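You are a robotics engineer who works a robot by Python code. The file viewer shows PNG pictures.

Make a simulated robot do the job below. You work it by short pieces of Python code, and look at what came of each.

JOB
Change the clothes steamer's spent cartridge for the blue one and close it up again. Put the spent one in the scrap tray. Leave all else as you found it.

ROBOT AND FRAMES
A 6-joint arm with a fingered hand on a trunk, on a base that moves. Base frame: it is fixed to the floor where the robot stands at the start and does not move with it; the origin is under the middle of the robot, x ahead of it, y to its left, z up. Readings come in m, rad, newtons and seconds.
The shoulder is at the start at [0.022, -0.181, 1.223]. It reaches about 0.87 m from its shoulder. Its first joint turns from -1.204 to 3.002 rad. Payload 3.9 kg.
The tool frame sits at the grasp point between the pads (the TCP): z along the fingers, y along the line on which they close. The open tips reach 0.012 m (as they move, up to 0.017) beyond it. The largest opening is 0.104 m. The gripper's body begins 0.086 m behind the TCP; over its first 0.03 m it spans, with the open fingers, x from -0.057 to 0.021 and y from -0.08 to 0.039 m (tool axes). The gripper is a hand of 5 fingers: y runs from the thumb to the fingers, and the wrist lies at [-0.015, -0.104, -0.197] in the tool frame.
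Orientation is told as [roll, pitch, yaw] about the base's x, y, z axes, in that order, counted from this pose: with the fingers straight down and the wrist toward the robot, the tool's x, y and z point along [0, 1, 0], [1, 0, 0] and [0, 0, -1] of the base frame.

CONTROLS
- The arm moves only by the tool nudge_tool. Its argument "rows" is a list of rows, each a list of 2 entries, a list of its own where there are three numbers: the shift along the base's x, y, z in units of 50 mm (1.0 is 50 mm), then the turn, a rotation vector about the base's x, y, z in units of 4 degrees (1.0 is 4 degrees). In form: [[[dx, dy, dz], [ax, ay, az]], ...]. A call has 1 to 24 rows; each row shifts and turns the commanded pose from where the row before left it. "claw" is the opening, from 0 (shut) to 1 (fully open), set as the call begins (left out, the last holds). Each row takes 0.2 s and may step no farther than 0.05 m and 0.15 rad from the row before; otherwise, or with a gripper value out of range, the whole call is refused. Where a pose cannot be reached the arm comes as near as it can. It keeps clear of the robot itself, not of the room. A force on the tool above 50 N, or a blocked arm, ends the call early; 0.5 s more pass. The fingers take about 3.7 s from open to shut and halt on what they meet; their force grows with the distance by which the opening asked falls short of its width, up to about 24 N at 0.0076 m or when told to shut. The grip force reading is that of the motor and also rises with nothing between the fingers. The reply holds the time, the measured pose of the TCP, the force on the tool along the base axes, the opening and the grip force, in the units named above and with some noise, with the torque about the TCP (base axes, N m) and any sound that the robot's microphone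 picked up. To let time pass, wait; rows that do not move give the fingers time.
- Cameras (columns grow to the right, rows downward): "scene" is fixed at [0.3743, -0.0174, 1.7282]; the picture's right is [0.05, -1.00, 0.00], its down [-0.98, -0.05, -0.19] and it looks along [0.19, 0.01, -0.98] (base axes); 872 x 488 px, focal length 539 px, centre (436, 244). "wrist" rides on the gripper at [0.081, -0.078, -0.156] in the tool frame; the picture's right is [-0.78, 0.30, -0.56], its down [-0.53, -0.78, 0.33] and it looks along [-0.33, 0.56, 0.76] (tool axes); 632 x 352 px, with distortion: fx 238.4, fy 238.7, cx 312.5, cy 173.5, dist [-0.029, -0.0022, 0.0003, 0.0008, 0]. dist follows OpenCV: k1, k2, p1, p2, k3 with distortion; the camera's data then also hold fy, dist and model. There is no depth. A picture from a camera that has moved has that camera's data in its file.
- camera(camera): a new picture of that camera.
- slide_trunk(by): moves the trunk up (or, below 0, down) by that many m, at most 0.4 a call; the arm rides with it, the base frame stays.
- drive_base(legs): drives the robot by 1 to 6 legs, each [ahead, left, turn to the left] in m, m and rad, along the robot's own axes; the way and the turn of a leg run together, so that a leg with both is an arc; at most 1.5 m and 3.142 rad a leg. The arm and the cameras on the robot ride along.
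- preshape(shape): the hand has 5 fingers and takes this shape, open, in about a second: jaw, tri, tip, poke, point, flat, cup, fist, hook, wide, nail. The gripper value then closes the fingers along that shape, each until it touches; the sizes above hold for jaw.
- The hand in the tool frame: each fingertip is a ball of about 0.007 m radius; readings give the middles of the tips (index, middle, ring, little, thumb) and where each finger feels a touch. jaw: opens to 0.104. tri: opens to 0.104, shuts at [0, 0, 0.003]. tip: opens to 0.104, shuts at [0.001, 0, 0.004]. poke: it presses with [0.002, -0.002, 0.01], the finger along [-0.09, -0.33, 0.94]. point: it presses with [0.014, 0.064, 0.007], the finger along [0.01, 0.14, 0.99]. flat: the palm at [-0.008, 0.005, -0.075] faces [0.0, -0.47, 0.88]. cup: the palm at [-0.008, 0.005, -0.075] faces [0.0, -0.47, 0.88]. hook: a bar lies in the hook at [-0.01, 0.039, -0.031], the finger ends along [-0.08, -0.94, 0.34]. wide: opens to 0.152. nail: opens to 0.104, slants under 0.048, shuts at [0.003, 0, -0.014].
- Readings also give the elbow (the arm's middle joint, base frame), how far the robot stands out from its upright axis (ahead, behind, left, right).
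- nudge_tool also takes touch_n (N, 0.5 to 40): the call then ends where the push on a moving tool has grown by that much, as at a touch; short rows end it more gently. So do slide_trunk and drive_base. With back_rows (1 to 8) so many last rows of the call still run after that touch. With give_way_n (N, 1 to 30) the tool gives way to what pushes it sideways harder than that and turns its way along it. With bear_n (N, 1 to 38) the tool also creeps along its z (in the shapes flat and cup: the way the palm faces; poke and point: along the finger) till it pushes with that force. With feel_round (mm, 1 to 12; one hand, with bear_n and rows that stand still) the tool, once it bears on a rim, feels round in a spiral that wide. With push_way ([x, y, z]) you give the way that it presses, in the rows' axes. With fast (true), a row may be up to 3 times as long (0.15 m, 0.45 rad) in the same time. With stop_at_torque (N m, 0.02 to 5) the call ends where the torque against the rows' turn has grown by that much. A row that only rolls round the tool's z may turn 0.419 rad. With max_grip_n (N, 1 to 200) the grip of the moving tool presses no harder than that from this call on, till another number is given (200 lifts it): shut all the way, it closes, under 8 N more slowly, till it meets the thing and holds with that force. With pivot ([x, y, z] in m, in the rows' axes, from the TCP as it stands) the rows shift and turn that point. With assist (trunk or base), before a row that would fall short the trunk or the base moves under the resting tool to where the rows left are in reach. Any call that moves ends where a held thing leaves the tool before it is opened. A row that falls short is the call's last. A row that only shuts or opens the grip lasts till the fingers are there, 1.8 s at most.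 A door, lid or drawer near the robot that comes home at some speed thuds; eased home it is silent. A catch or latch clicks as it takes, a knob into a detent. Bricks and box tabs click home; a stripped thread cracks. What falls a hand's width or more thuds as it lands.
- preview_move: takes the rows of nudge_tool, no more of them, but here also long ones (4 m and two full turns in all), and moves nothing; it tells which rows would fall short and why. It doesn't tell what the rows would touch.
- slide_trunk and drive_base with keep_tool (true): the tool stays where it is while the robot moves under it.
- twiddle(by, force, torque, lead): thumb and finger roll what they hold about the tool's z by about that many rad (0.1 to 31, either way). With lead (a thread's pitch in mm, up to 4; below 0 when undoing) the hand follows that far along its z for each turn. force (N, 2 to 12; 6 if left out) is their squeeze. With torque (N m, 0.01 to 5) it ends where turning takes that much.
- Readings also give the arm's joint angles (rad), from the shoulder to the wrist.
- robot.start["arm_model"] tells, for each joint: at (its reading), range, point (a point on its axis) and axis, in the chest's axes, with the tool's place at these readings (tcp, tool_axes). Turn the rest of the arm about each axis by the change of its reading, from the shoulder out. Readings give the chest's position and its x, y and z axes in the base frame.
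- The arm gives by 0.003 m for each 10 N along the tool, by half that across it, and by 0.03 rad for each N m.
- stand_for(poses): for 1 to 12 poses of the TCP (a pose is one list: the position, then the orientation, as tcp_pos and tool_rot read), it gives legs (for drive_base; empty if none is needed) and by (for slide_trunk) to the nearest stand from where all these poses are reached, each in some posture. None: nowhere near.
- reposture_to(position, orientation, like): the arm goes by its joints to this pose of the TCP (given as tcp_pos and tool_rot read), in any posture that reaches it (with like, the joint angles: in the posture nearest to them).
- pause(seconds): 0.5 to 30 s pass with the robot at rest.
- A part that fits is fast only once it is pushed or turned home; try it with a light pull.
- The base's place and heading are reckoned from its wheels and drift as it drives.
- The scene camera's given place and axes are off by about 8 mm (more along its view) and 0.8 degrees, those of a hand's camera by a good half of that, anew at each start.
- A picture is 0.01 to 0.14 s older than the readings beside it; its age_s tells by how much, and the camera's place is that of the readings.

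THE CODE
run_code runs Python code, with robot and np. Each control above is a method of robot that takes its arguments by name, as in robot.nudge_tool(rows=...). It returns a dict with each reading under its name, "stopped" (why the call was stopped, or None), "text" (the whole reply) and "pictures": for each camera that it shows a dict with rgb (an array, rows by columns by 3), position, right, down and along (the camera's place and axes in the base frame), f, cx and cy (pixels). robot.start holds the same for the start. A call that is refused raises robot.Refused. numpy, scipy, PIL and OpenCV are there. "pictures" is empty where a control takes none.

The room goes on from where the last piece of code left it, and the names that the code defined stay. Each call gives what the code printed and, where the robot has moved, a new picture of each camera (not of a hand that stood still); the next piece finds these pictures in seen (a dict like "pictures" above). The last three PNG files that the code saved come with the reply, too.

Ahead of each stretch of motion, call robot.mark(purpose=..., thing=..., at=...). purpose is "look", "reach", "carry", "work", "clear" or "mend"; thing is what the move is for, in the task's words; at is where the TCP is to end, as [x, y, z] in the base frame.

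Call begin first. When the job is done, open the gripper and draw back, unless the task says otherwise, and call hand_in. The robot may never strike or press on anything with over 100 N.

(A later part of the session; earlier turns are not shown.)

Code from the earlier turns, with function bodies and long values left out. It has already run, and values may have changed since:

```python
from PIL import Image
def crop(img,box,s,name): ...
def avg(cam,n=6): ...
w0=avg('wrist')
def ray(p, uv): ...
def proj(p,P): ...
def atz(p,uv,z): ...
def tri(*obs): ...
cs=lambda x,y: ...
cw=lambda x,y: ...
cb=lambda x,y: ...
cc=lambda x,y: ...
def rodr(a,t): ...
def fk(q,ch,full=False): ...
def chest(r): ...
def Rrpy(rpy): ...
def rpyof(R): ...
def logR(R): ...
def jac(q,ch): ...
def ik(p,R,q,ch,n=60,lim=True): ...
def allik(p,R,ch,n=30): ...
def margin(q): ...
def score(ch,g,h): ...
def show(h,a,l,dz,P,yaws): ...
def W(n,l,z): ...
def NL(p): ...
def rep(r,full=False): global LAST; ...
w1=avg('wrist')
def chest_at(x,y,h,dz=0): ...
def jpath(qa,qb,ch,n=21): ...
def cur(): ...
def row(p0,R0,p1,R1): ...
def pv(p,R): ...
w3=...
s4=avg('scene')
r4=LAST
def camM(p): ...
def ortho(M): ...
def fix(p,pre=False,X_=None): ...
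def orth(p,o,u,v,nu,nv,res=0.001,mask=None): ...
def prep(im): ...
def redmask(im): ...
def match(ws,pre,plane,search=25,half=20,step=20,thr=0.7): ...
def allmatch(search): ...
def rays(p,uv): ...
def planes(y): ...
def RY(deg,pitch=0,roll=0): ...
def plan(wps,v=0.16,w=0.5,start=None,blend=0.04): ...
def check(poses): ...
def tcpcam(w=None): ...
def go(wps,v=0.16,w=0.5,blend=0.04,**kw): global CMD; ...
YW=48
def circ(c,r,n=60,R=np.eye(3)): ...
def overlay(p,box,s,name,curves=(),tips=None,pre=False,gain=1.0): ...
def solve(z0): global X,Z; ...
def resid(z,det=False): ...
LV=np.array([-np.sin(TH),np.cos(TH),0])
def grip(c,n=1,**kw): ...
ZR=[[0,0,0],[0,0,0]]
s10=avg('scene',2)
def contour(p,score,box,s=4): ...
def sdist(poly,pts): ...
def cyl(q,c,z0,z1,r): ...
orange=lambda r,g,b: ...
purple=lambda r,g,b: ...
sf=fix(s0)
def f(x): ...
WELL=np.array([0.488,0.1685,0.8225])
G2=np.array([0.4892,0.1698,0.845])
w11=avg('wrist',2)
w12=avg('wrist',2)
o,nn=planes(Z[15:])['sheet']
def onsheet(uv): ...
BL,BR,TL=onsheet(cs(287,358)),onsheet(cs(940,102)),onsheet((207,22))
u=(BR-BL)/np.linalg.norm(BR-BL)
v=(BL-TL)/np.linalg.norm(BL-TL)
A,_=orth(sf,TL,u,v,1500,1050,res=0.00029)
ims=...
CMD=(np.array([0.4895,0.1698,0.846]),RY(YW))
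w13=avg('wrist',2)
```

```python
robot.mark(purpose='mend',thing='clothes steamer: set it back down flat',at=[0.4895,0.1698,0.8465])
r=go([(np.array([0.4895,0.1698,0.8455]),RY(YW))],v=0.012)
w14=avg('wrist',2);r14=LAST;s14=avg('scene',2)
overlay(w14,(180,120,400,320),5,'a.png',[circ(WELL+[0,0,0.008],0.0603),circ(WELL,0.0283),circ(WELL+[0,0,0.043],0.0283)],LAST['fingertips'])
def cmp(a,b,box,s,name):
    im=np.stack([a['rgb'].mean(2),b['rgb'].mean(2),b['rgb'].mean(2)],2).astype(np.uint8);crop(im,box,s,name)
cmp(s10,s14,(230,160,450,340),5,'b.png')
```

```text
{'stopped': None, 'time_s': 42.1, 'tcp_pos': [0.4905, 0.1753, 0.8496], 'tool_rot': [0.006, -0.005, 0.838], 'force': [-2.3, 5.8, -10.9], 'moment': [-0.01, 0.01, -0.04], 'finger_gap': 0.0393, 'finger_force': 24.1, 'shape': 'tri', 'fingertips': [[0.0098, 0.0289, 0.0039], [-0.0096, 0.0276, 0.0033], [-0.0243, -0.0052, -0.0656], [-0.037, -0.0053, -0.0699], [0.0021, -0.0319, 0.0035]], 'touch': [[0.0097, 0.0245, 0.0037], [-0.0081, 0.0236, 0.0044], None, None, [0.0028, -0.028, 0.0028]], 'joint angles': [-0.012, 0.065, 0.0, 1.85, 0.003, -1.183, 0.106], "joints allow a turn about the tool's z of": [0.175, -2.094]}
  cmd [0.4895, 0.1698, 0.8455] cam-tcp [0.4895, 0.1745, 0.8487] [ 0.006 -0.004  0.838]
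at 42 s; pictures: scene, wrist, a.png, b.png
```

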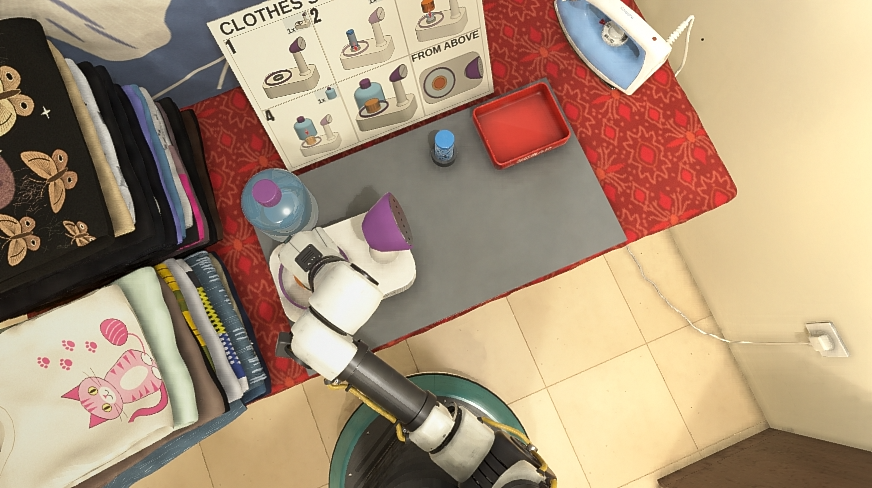

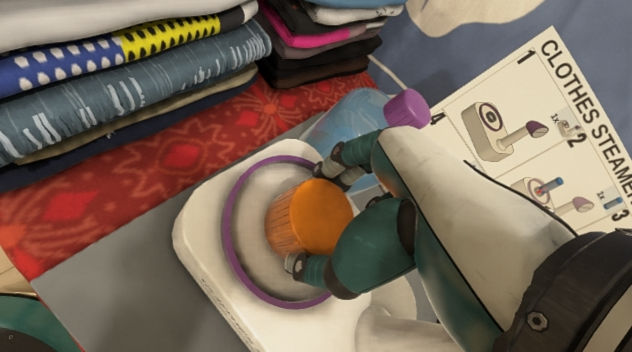

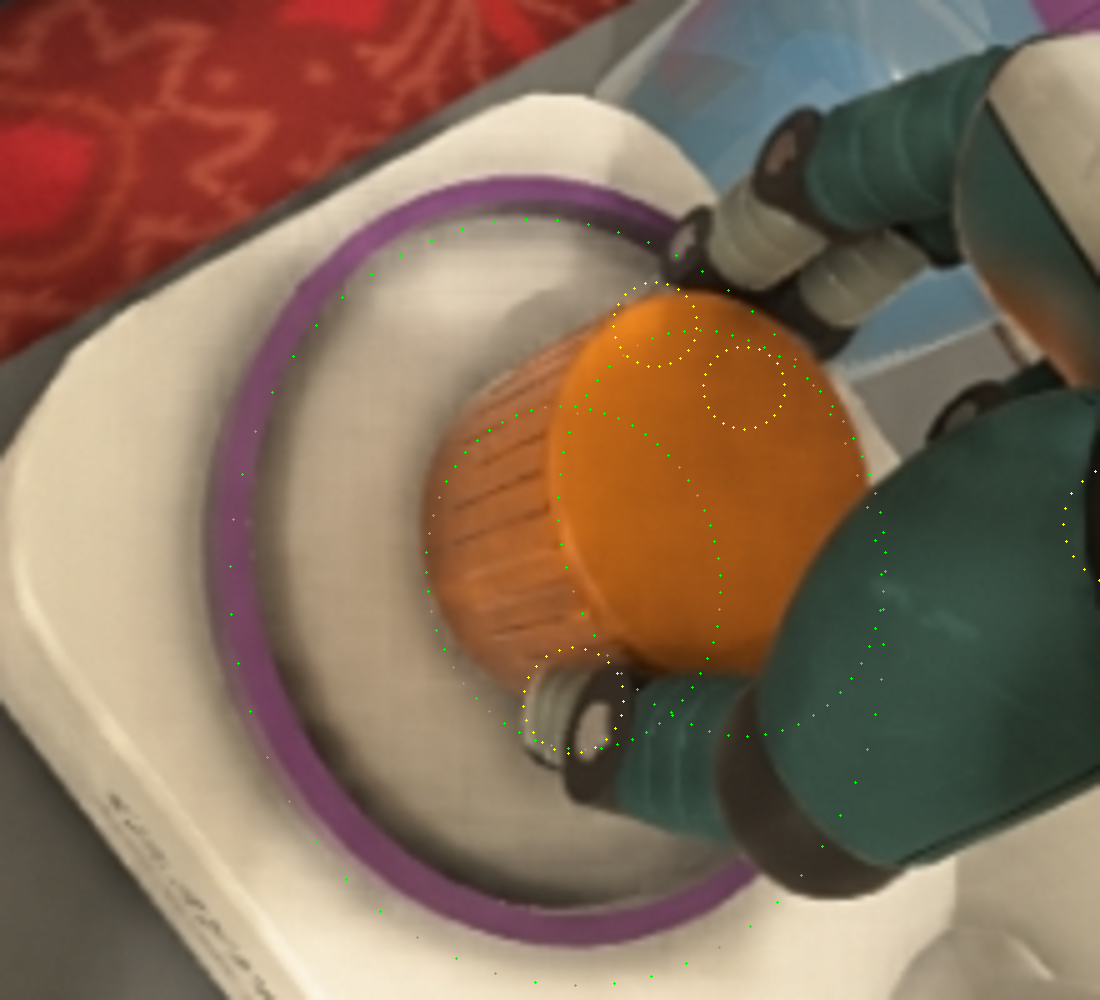

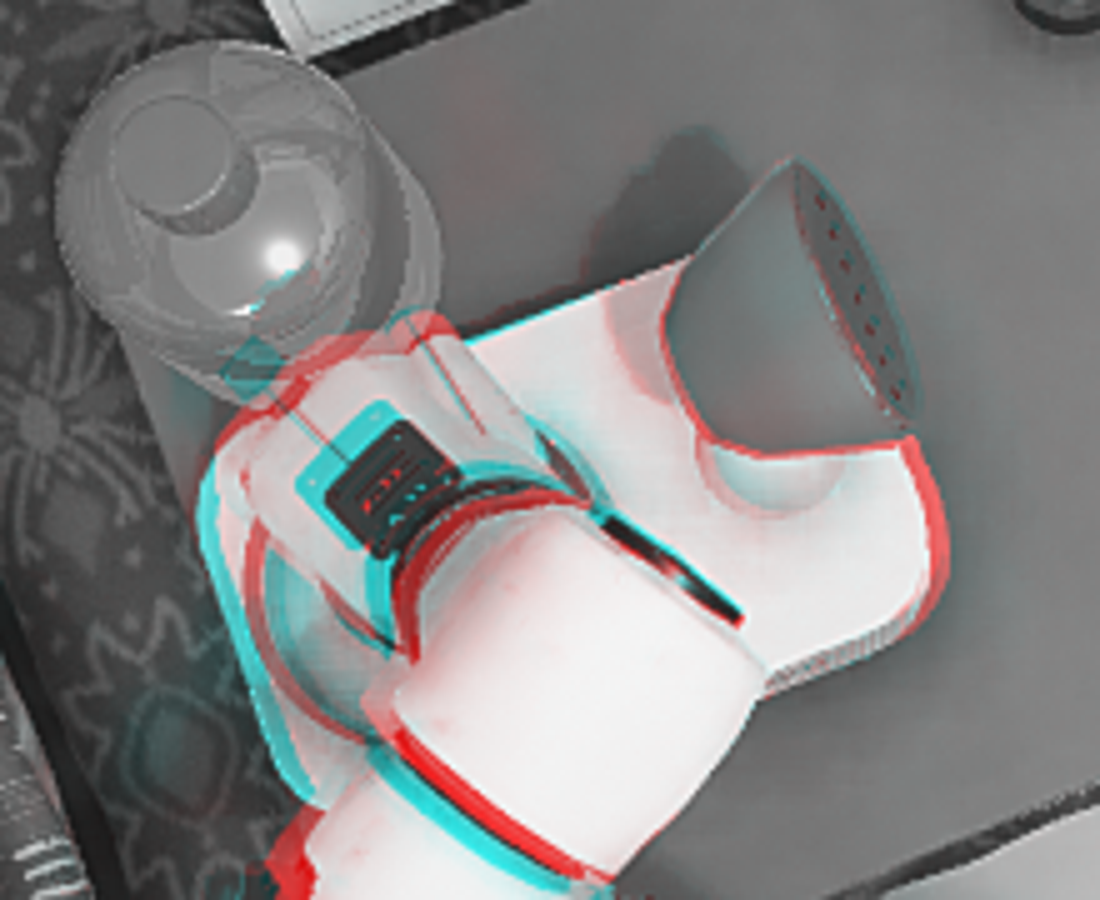

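```python
def shift(d,n=3,rot=(0,0,0),still=0,**kw):
    rows=[[[float(x)/0.05/n for x in d],[float(x)/4/n for x in rot]]]*n+[ZR]*still
    r=rep(robot.nudge_tool(rows=rows,**kw));m=tcpcam();print('  cam-tcp',m[0].round(4).tolist(),rpyof(m[1]));return r
r=shift([-0.0025,0.007,-0.005],4,still=2)
s15=avg('scene',2);w15=avg('wrist',2)
cmp(s10,s15,(230,160,450,340),5,'b.png')
```

```text
{'stopped': None, 'time_s': 43.4, 'tcp_pos': [0.4899, 0.1768, 0.8459], 'tool_rot': [0.001, 0.0, 0.832], 'force': [1.5, -2.3, -5.5], 'mean force': [0.65, -1.47, -4.44], 'moment': [-0.02, 0.01, -0.21], 'finger_gap': 0.0388, 'finger_force': 24.0, 'shape': 'tri', 'fingertips': [[0.0094, 0.0295, 0.0047], [-0.0091, 0.0274, 0.0033], [-0.0244, -0.0047, -0.0652], [-0.0366, -0.0054, -0.0696], [0.0011, -0.0321, 0.0024]], 'touch': [[0.0094, 0.0252, 0.0042], [-0.008, 0.0237, 0.0039], None, None, [0.002, -0.0281, 0.0026]], 'joint angles': [-0.002, 0.044, 0.0, 1.829, -0.023, -1.18, 0.103], "joints allow a turn about the tool's z of": [0.0, -2.094]}
  cam-tcp [0.4904, 0.1771, 0.8449] [-0.001  0.001  0.832]
at 43 s; pictures: scene, wrist, b.png
```

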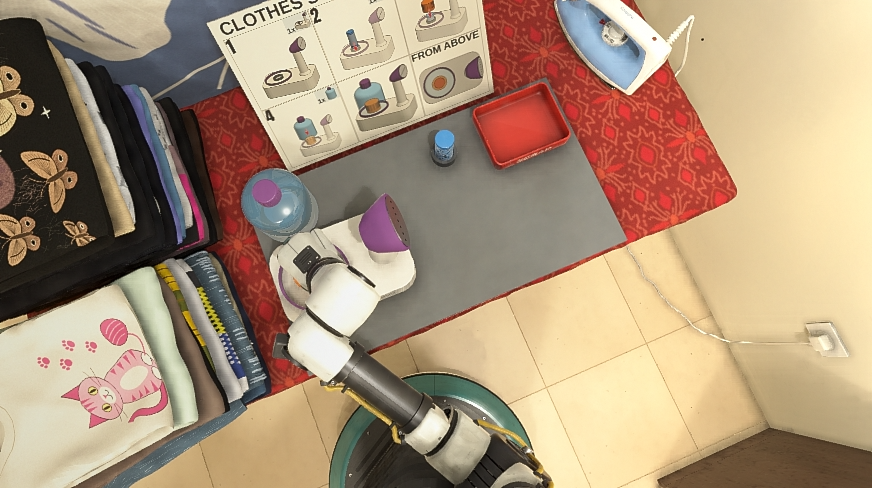

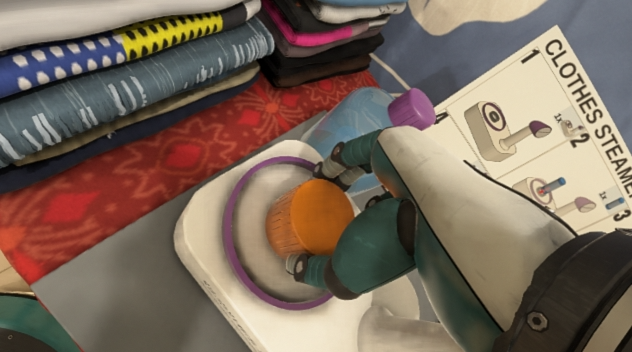

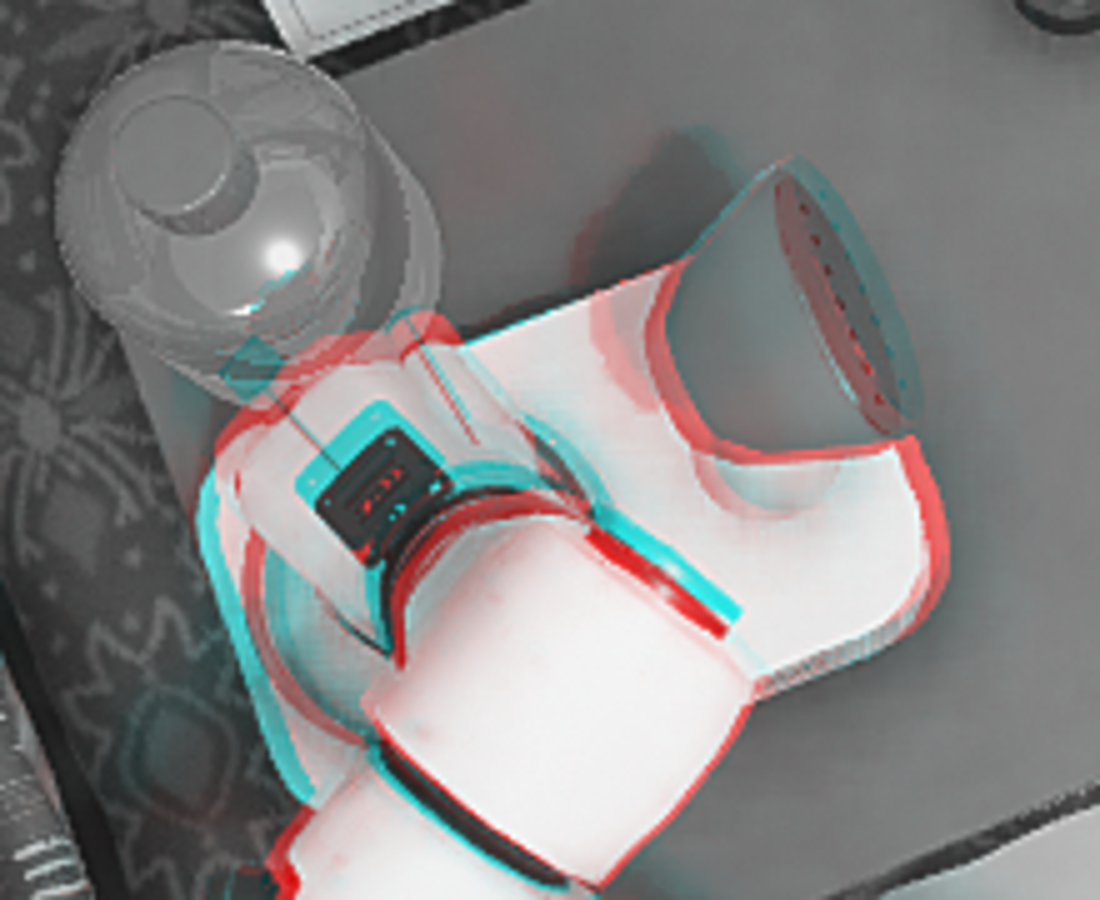

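```python
robot.mark(purpose='work',thing='orange cap: turn it open',at=[0.49,0.1765,0.845])
pvt=[float(x) for x in RY(YW)@np.array([0,-0.002,0])]
r=shift([0.0004,-0.0006,-0.0005],8,rot=(0,0,20),still=2,pivot=pvt,stop_at_torque=0.6,touch_n=10)
s16=avg('scene',2);w16=avg('wrist',2)
cmp(s15,s16,(230,160,450,340),5,'b.png')
crop(w16['rgb'],(180,120,440,352),5,'a.png')
```

```text
{'stopped': None, 'time_s': 45.6, 'tcp_pos': [0.4884, 0.1773, 0.8457], 'tool_rot': [-0.003, -0.007, 1.18], 'force': [2.5, 2.4, -0.5], 'mean force': [2.25, 1.72, -0.93], 'moment': [0.0, -0.03, -0.1], 'finger_gap': 0.0393, 'finger_force': 23.8, 'shape': 'tri', 'fingertips': [[0.0094, 0.0295, 0.0047], [-0.008, 0.0291, 0.0042], [-0.0244, -0.0047, -0.0652], [-0.0366, -0.0054, -0.0696], [0.0006, -0.0317, 0.0033]], 'touch': [[0.0098, 0.025, 0.0039], [-0.0085, 0.0239, 0.0038], None, None, [-0.0001, -0.0271, 0.0028]], 'joint angles': [0.005, 0.173, 0.0, 1.847, 0.312, -1.204, -0.22], "joints allow a turn about the tool's z of": [0.349, -1.745]}
  cam-tcp [0.4882, 0.1777, 0.8462] [-0.006 -0.005  1.181]
at 46 s; pictures: scene, wrist, b.png, a.png
```

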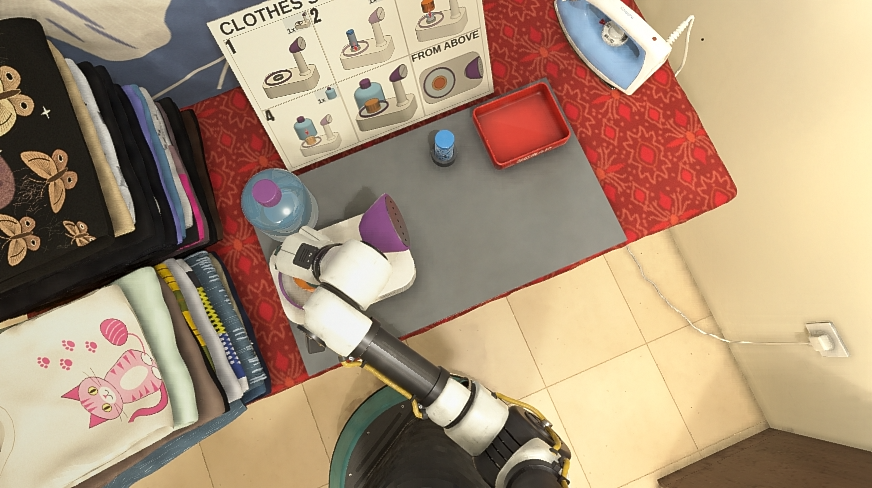

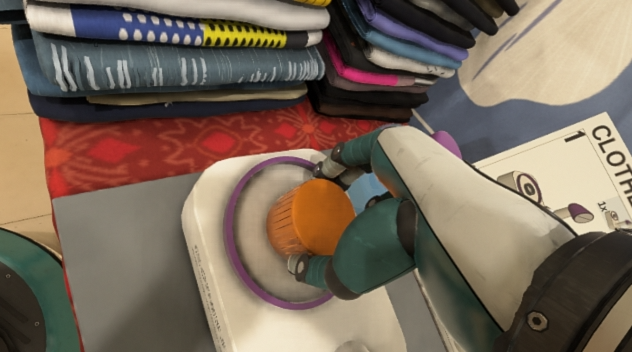

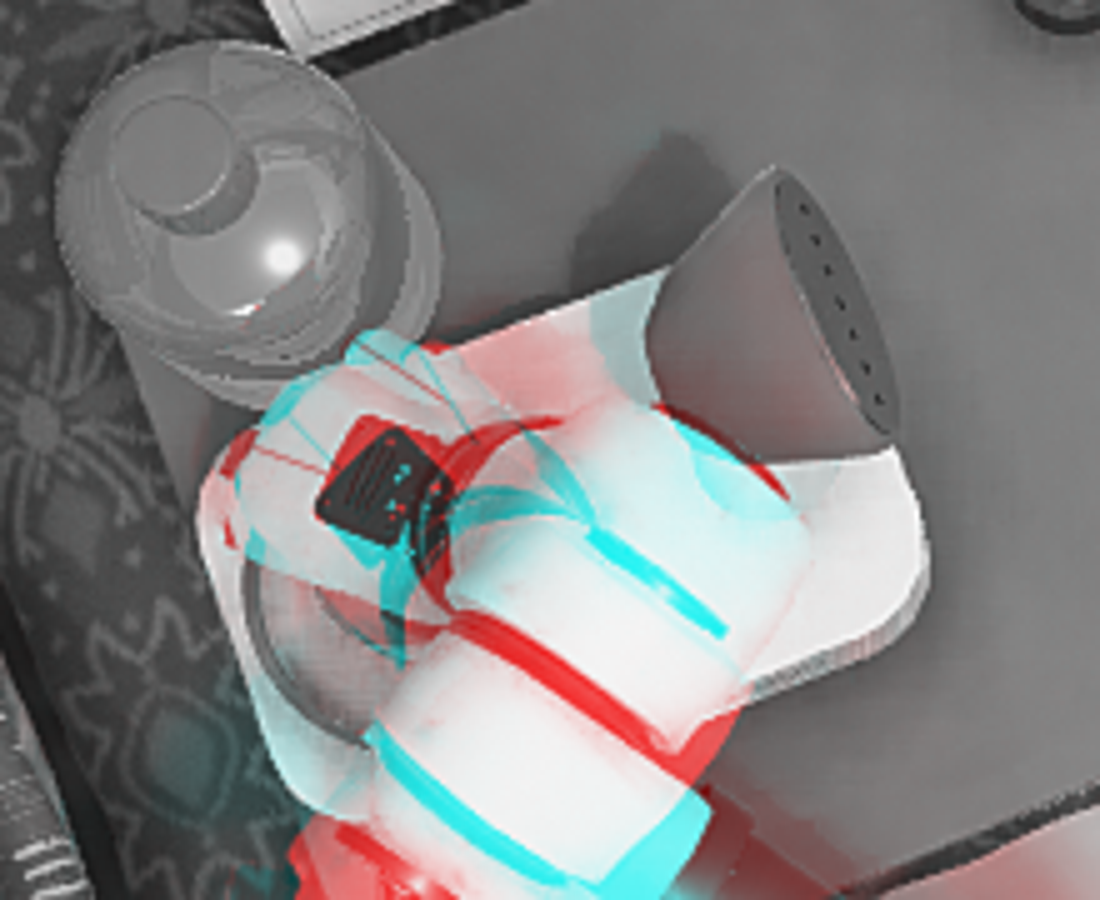

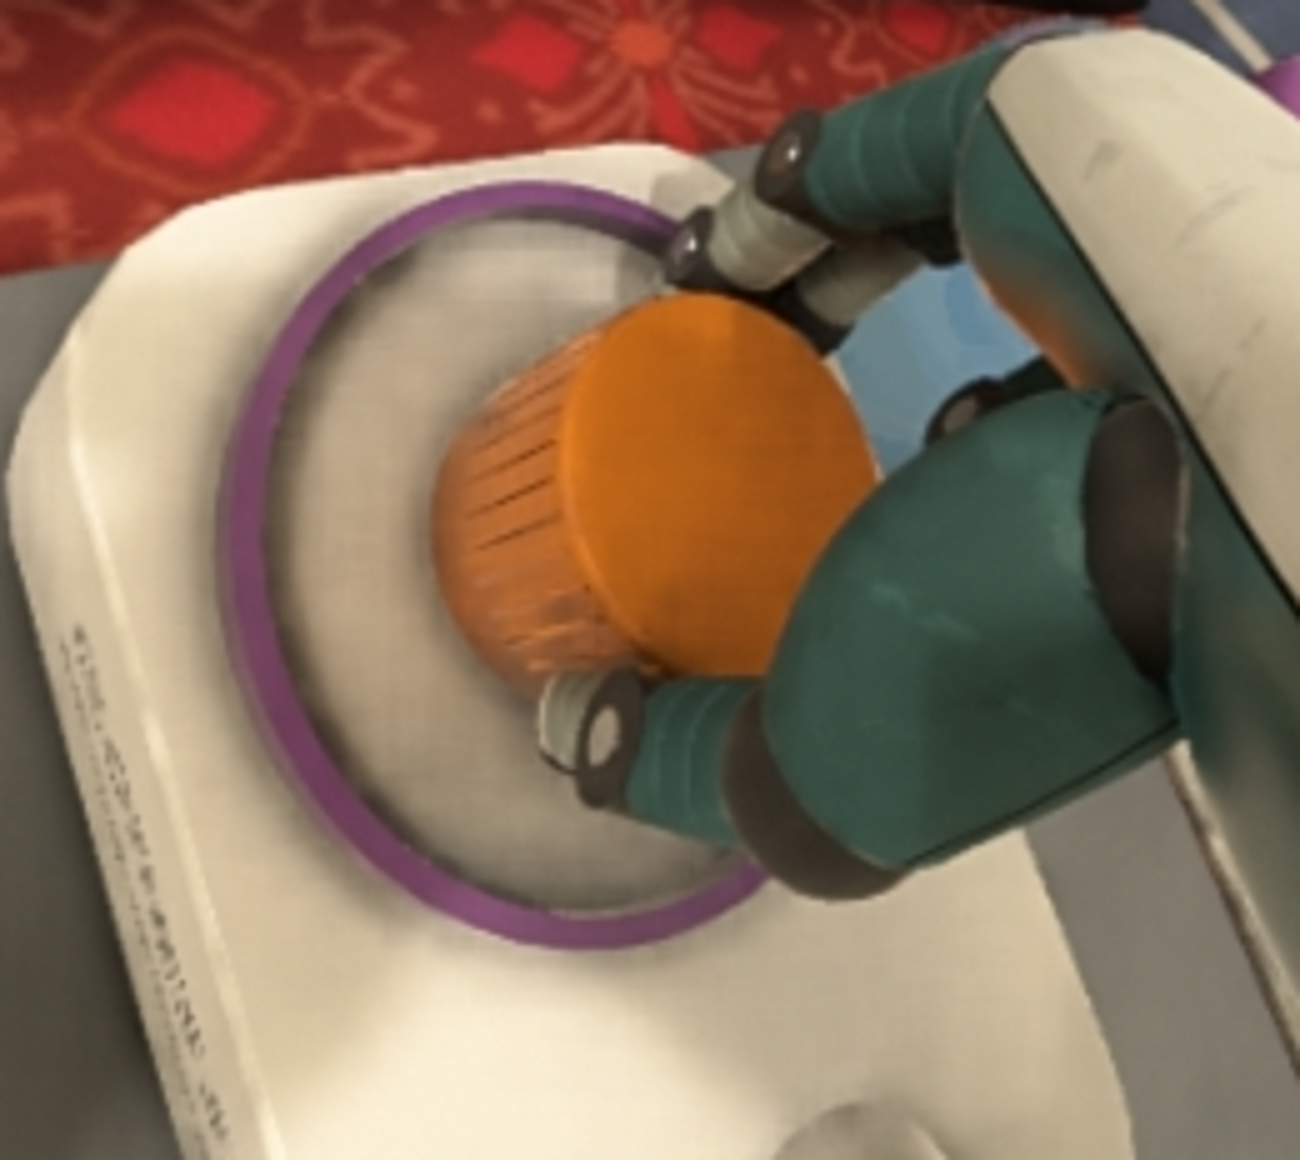

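```python
def basis(a):
    a=np.array(a,float);a/=np.linalg.norm(a);b=np.cross(a,[0.3,0.1,1]);b/=np.linalg.norm(b);return np.stack([b,np.cross(a,b),a],1)
def wristmodel(p,R,q,ch):
    _,_,pts,axs=fk(q,ch,True);off=p-fk(q,ch)[0];pts=pts+off
    Wc=pts[4];a7=axs[5];a6=axs[4]
    if (R[:,0]@a6)<0:a6=-a6
    C=[circ(Wc+a7*t,r,40,basis(a7)) for t,r in[(-0.045,0.036),(-0.02,0.038),(0.0,0.038),(0.025,0.038),(0.05,0.033),(0.075,0.033),(0.095,0.034)]]
    C+=[circ(Wc+a6*t,0.038,40,basis(a6)) for t in(0.035,0.06,0.088)]
    return C
def head(dl=0):
    C=[]
    for l,z,a,b in[(-0.146,0.962,0.018,0.012),(-0.16,0.965,0.028,0.022),(-0.18,0.969,0.037,0.026),(-0.2,0.973,0.045,0.029)]:
        t=np.linspace(0,2*np.pi,40);C.append(np.array([W(0.515+a*np.cos(x),l+dl+0.2*b*np.sin(x),z+b*np.sin(x)) for x in t]))
    return C
def wm(r): return wristmodel(np.array(r['tcp_pos']),Rrpy(r['tool_rot']),np.array(r['joint angles']),chest(r))
overlay(s4,(200,150,460,360),4,'a.png',wm(r4))
overlay(w3,(0,20,130,110),8,'b.png',head(),pre=True)
overlay(s16,(250,180,430,380),5,'c.png',wm(LAST)+head(0.007))
p,R=cur();q=np.array(LAST['joint angles']);ch=chest(LAST);H=np.vstack(head(0.007))
for yaw in range(68,121,6):
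    q,e,s=ik(p,RY(yaw),q,ch);M=np.vstack(wristmodel(p,RY(yaw),q,ch))
    D=np.linalg.norm(M[:,None]-H[None],axis=2);i=np.unravel_index(D.argmin(),D.shape)
    print(yaw,q,round(s,3),D.min().round(4),i[0]//40,NL(M[i[0]]),NL(H[i[1]]))
```

```text
68 [ 0.007  0.189  0.     1.834  0.335 -1.201 -0.223] 0.109 0.0228 5 [ 0.499 -0.115  0.974] [ 0.504 -0.137  0.971]
74 [ 0.019  0.225  0.     1.826  0.433 -1.218 -0.321] 0.108 0.0194 5 [ 0.502 -0.118  0.971] [ 0.504 -0.137  0.971]
80 [ 0.034  0.259  0.     1.812  0.526 -1.24  -0.421] 0.107 0.0177 5 [ 0.505 -0.12   0.968] [ 0.506 -0.137  0.972]
86 [ 0.053  0.288  0.     1.793  0.615 -1.267 -0.522] 0.107 0.0144 4 [ 0.502 -0.134  0.986] [ 0.506 -0.137  0.972]
92 [ 0.076  0.312  0.     1.769  0.696 -1.3   -0.624] 0.108 0.0114 4 [ 0.506 -0.135  0.984] [ 0.509 -0.137  0.973]
98 [ 0.102  0.331  0.     1.739  0.769 -1.34  -0.727] 0.109 0.0097 4 [ 0.511 -0.136  0.983] [ 0.511 -0.137  0.974]
104 [ 0.132  0.345  0.     1.705  0.831 -1.386 -0.829] 0.112 0.0094 4 [ 0.516 -0.135  0.983] [ 0.514 -0.137  0.974]
110 [ 0.165  0.353  0.     1.667  0.883 -1.437 -0.932] 0.114 0.0104 4 [ 0.52  -0.134  0.984] [ 0.52  -0.137  0.974]
116 [ 0.2    0.355  0.     1.626  0.923 -1.494 -1.034] 0.116 0.0129 4 [ 0.525 -0.132  0.985] [ 0.523 -0.137  0.973]
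at 46 s; pictures: a.png, b.png, c.png
```

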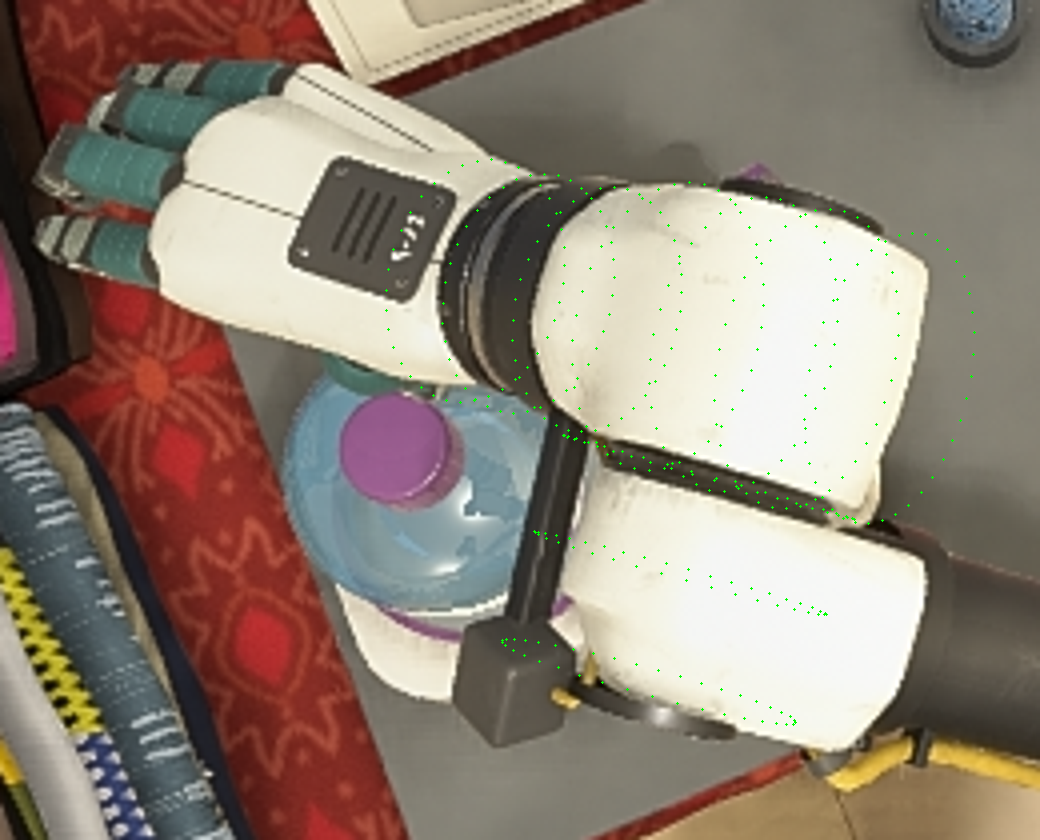

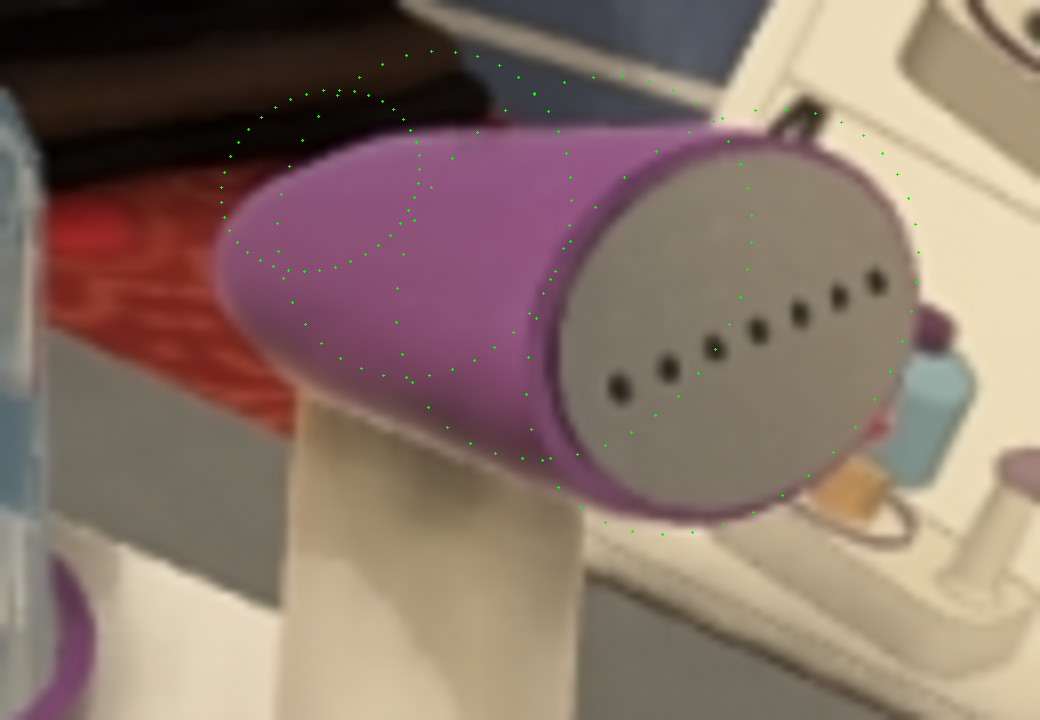

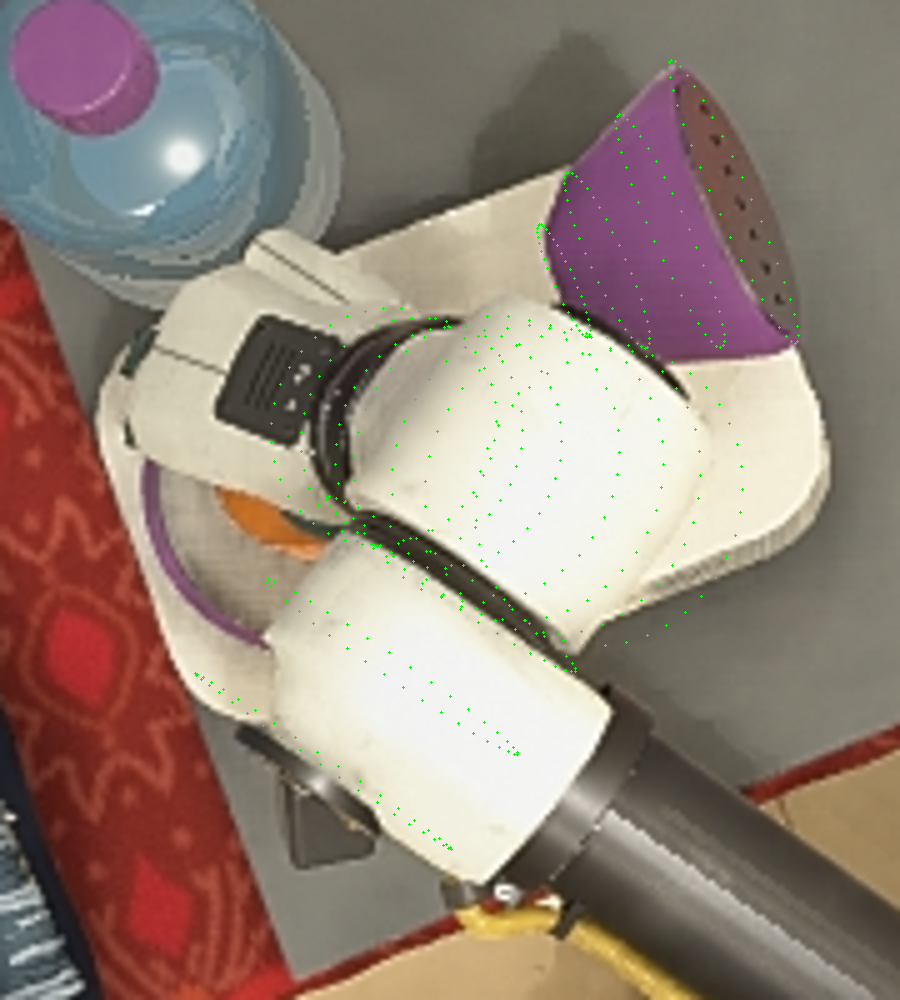

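```python
pvt=[float(x) for x in RY(68)@np.array([0,-0.002,0])]
rows=[[[0.0004/0.05,0.0003/0.05,0.0008/0.05],[0,0,2.5/4]]]*2+[[[0,0,0],[0,0,2.5/4]]]*10+[ZR]*2
r=rep(robot.nudge_tool(rows=rows,pivot=pvt,stop_at_torque=0.4,touch_n=10))
s17=avg('scene',2);w17=avg('wrist',2);print(tcpcam(w17)[0]*1000)
cmp(s15,s17,(230,160,450,340),5,'b.png')
crop(w17['rgb'],(180,120,440,352),5,'a.png')
```

```text
{'stopped': None, 'time_s': 48.8, 'tcp_pos': [0.4887, 0.1789, 0.8463], 'tool_rot': [0.002, -0.009, 1.708], 'force': [0.9, 6.0, -4.5], 'mean force': [0.59, 5.48, -4.89], 'moment': [-0.03, -0.05, -0.05], 'finger_gap': 0.0392, 'finger_force': 24.6, 'shape': 'tri', 'fingertips': [[0.0094, 0.0295, 0.0047], [-0.008, 0.0291, 0.0042], [-0.0244, -0.0047, -0.0652], [-0.0366, -0.0054, -0.0696], [0.0006, -0.0317, 0.0033]], 'touch': [[0.0103, 0.0241, 0.0043], [-0.0079, 0.0249, 0.0036], None, None, [-0.0002, -0.0269, 0.0027]], 'joint angles': [0.098, 0.326, 0.0, 1.756, 0.764, -1.34, -0.714], "joints allow a turn about the tool's z of": [0.873, -1.222]}
[488.657 178.409 846.387]
at 49 s; pictures: scene, wrist, b.png, a.png
```

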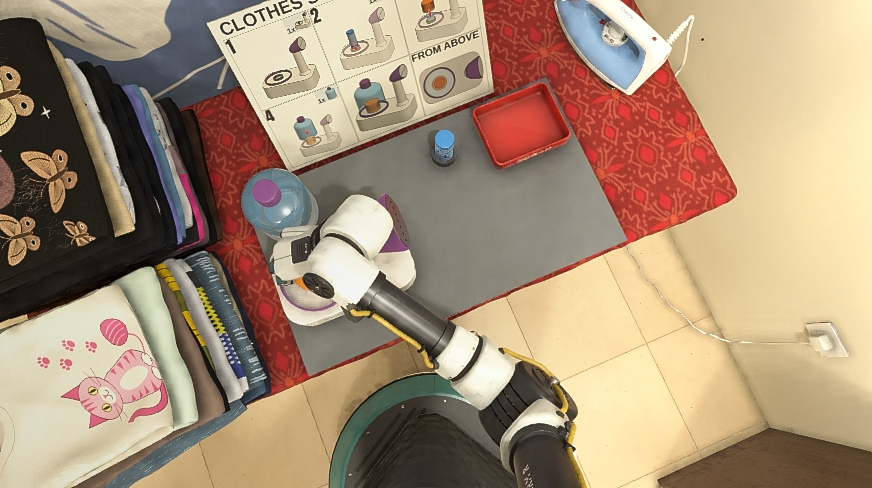

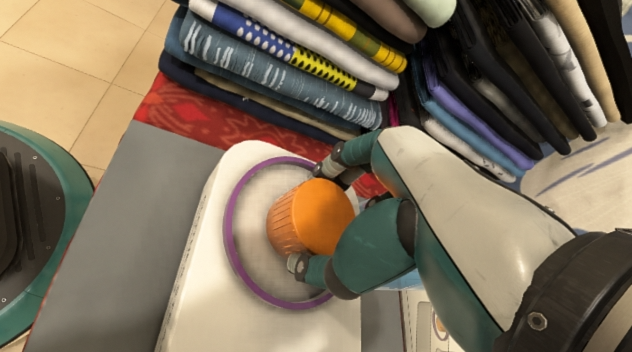

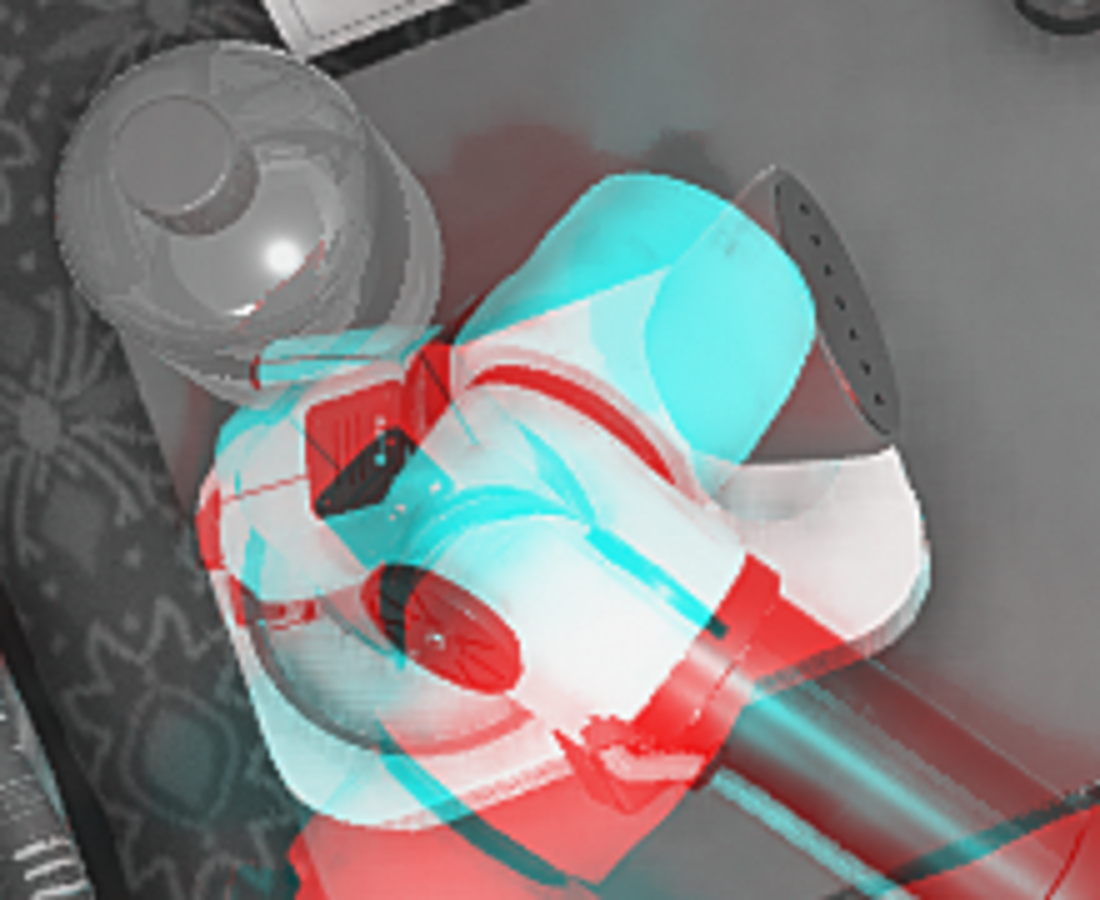

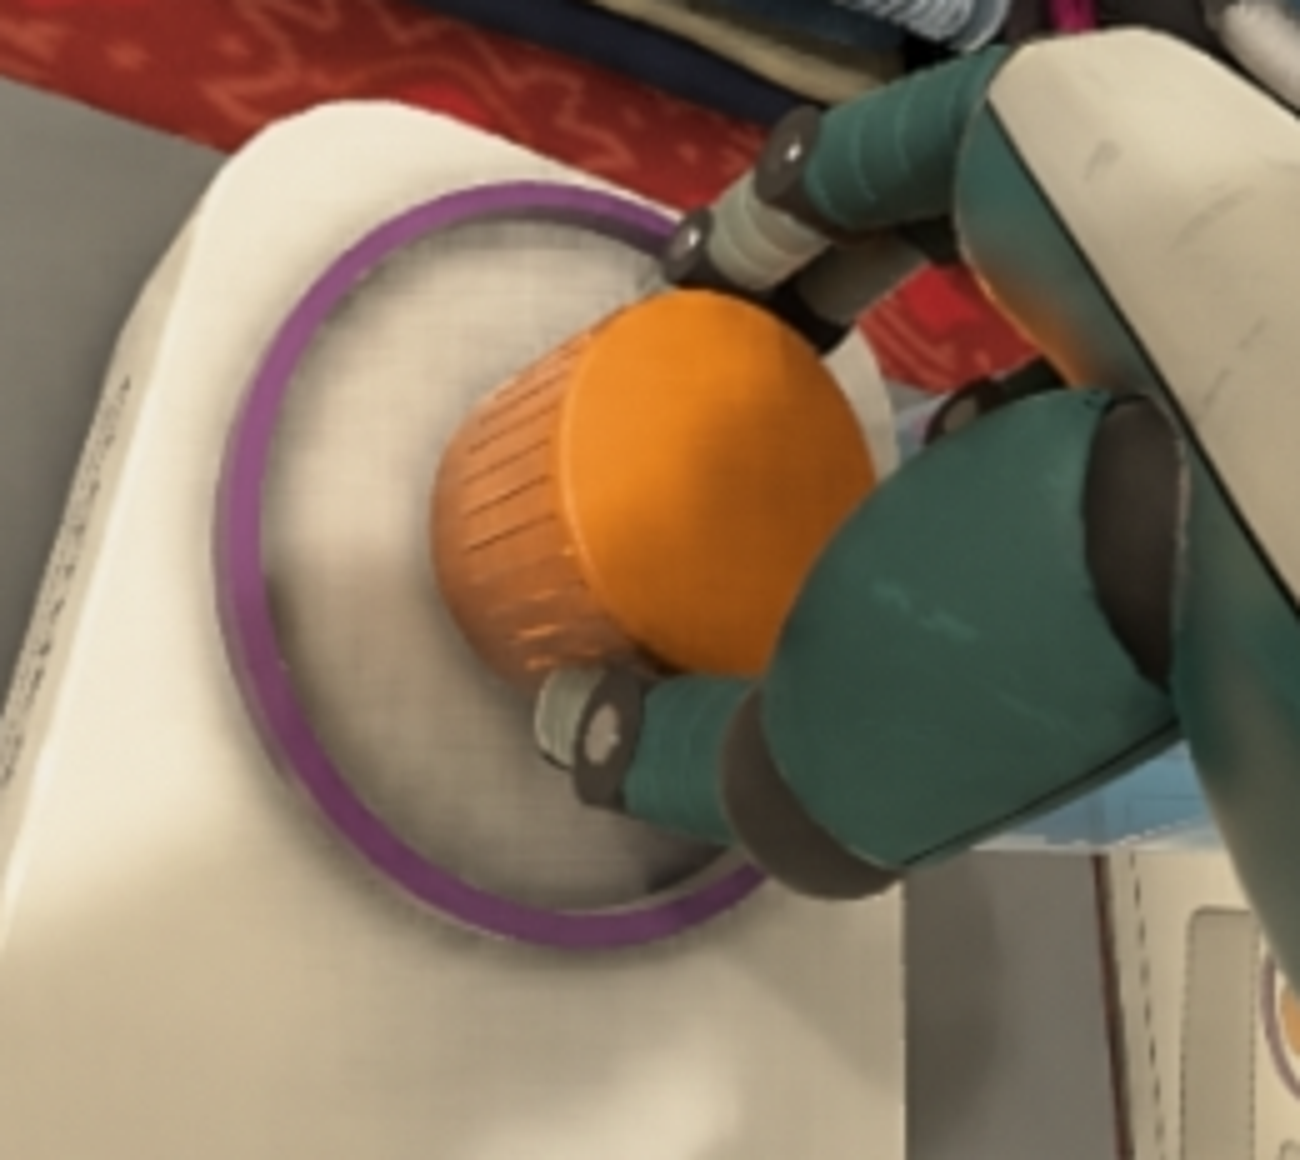

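```python
rows=[[[0.0,0.0005/0.05,0],[0,0,3/4]]]*4+[[[0,0,0],[0,0,3/4]]]*10+[ZR]*2
print(robot.preview_move(rows=rows)['text'].split('\n')[0])
pvt=[float(x) for x in RY(98)@np.array([0,-0.002,0])]
r=rep(robot.nudge_tool(rows=rows,pivot=pvt,stop_at_torque=0.3,touch_n=9))
s18=avg('scene',2);w18=avg('wrist',2);print(tcpcam(w18)[0]*1000)
crop(s18['rgb'],(230,160,450,340),5,'b.png')
crop(w18['rgb'],(180,120,440,352),5,'a.png')
```

```text
every row is in reach
{'stopped': None, 'time_s': 52.2, 'tcp_pos': [0.4864, 0.1791, 0.8464], 'tool_rot': [-0.004, -0.008, 2.445], 'force': [0.9, 4.7, -2.2], 'mean force': [0.19, 4.17, -3.2], 'moment': [-0.01, -0.08, -0.05], 'finger_gap': 0.0398, 'finger_force': 23.7, 'shape': 'tri', 'fingertips': [[0.0094, 0.0295, 0.0047], [-0.0091, 0.0276, 0.0027], [-0.0244, -0.0047, -0.0652], [-0.0366, -0.0054, -0.0696], [0.0025, -0.0319, 0.0034]], 'touch': [[0.0083, 0.0244, 0.0041], [-0.0088, 0.0245, 0.0031], None, None, [0.0011, -0.0274, 0.0031]], 'joint angles': [0.353, 0.314, 0.0, 1.452, 0.965, -1.749, -1.422], "joints allow a turn about the tool's z of": [1.571, -0.524]}
[485.931 179.505 847.208]
at 52 s; pictures: scene, wrist, b.png, a.png
```

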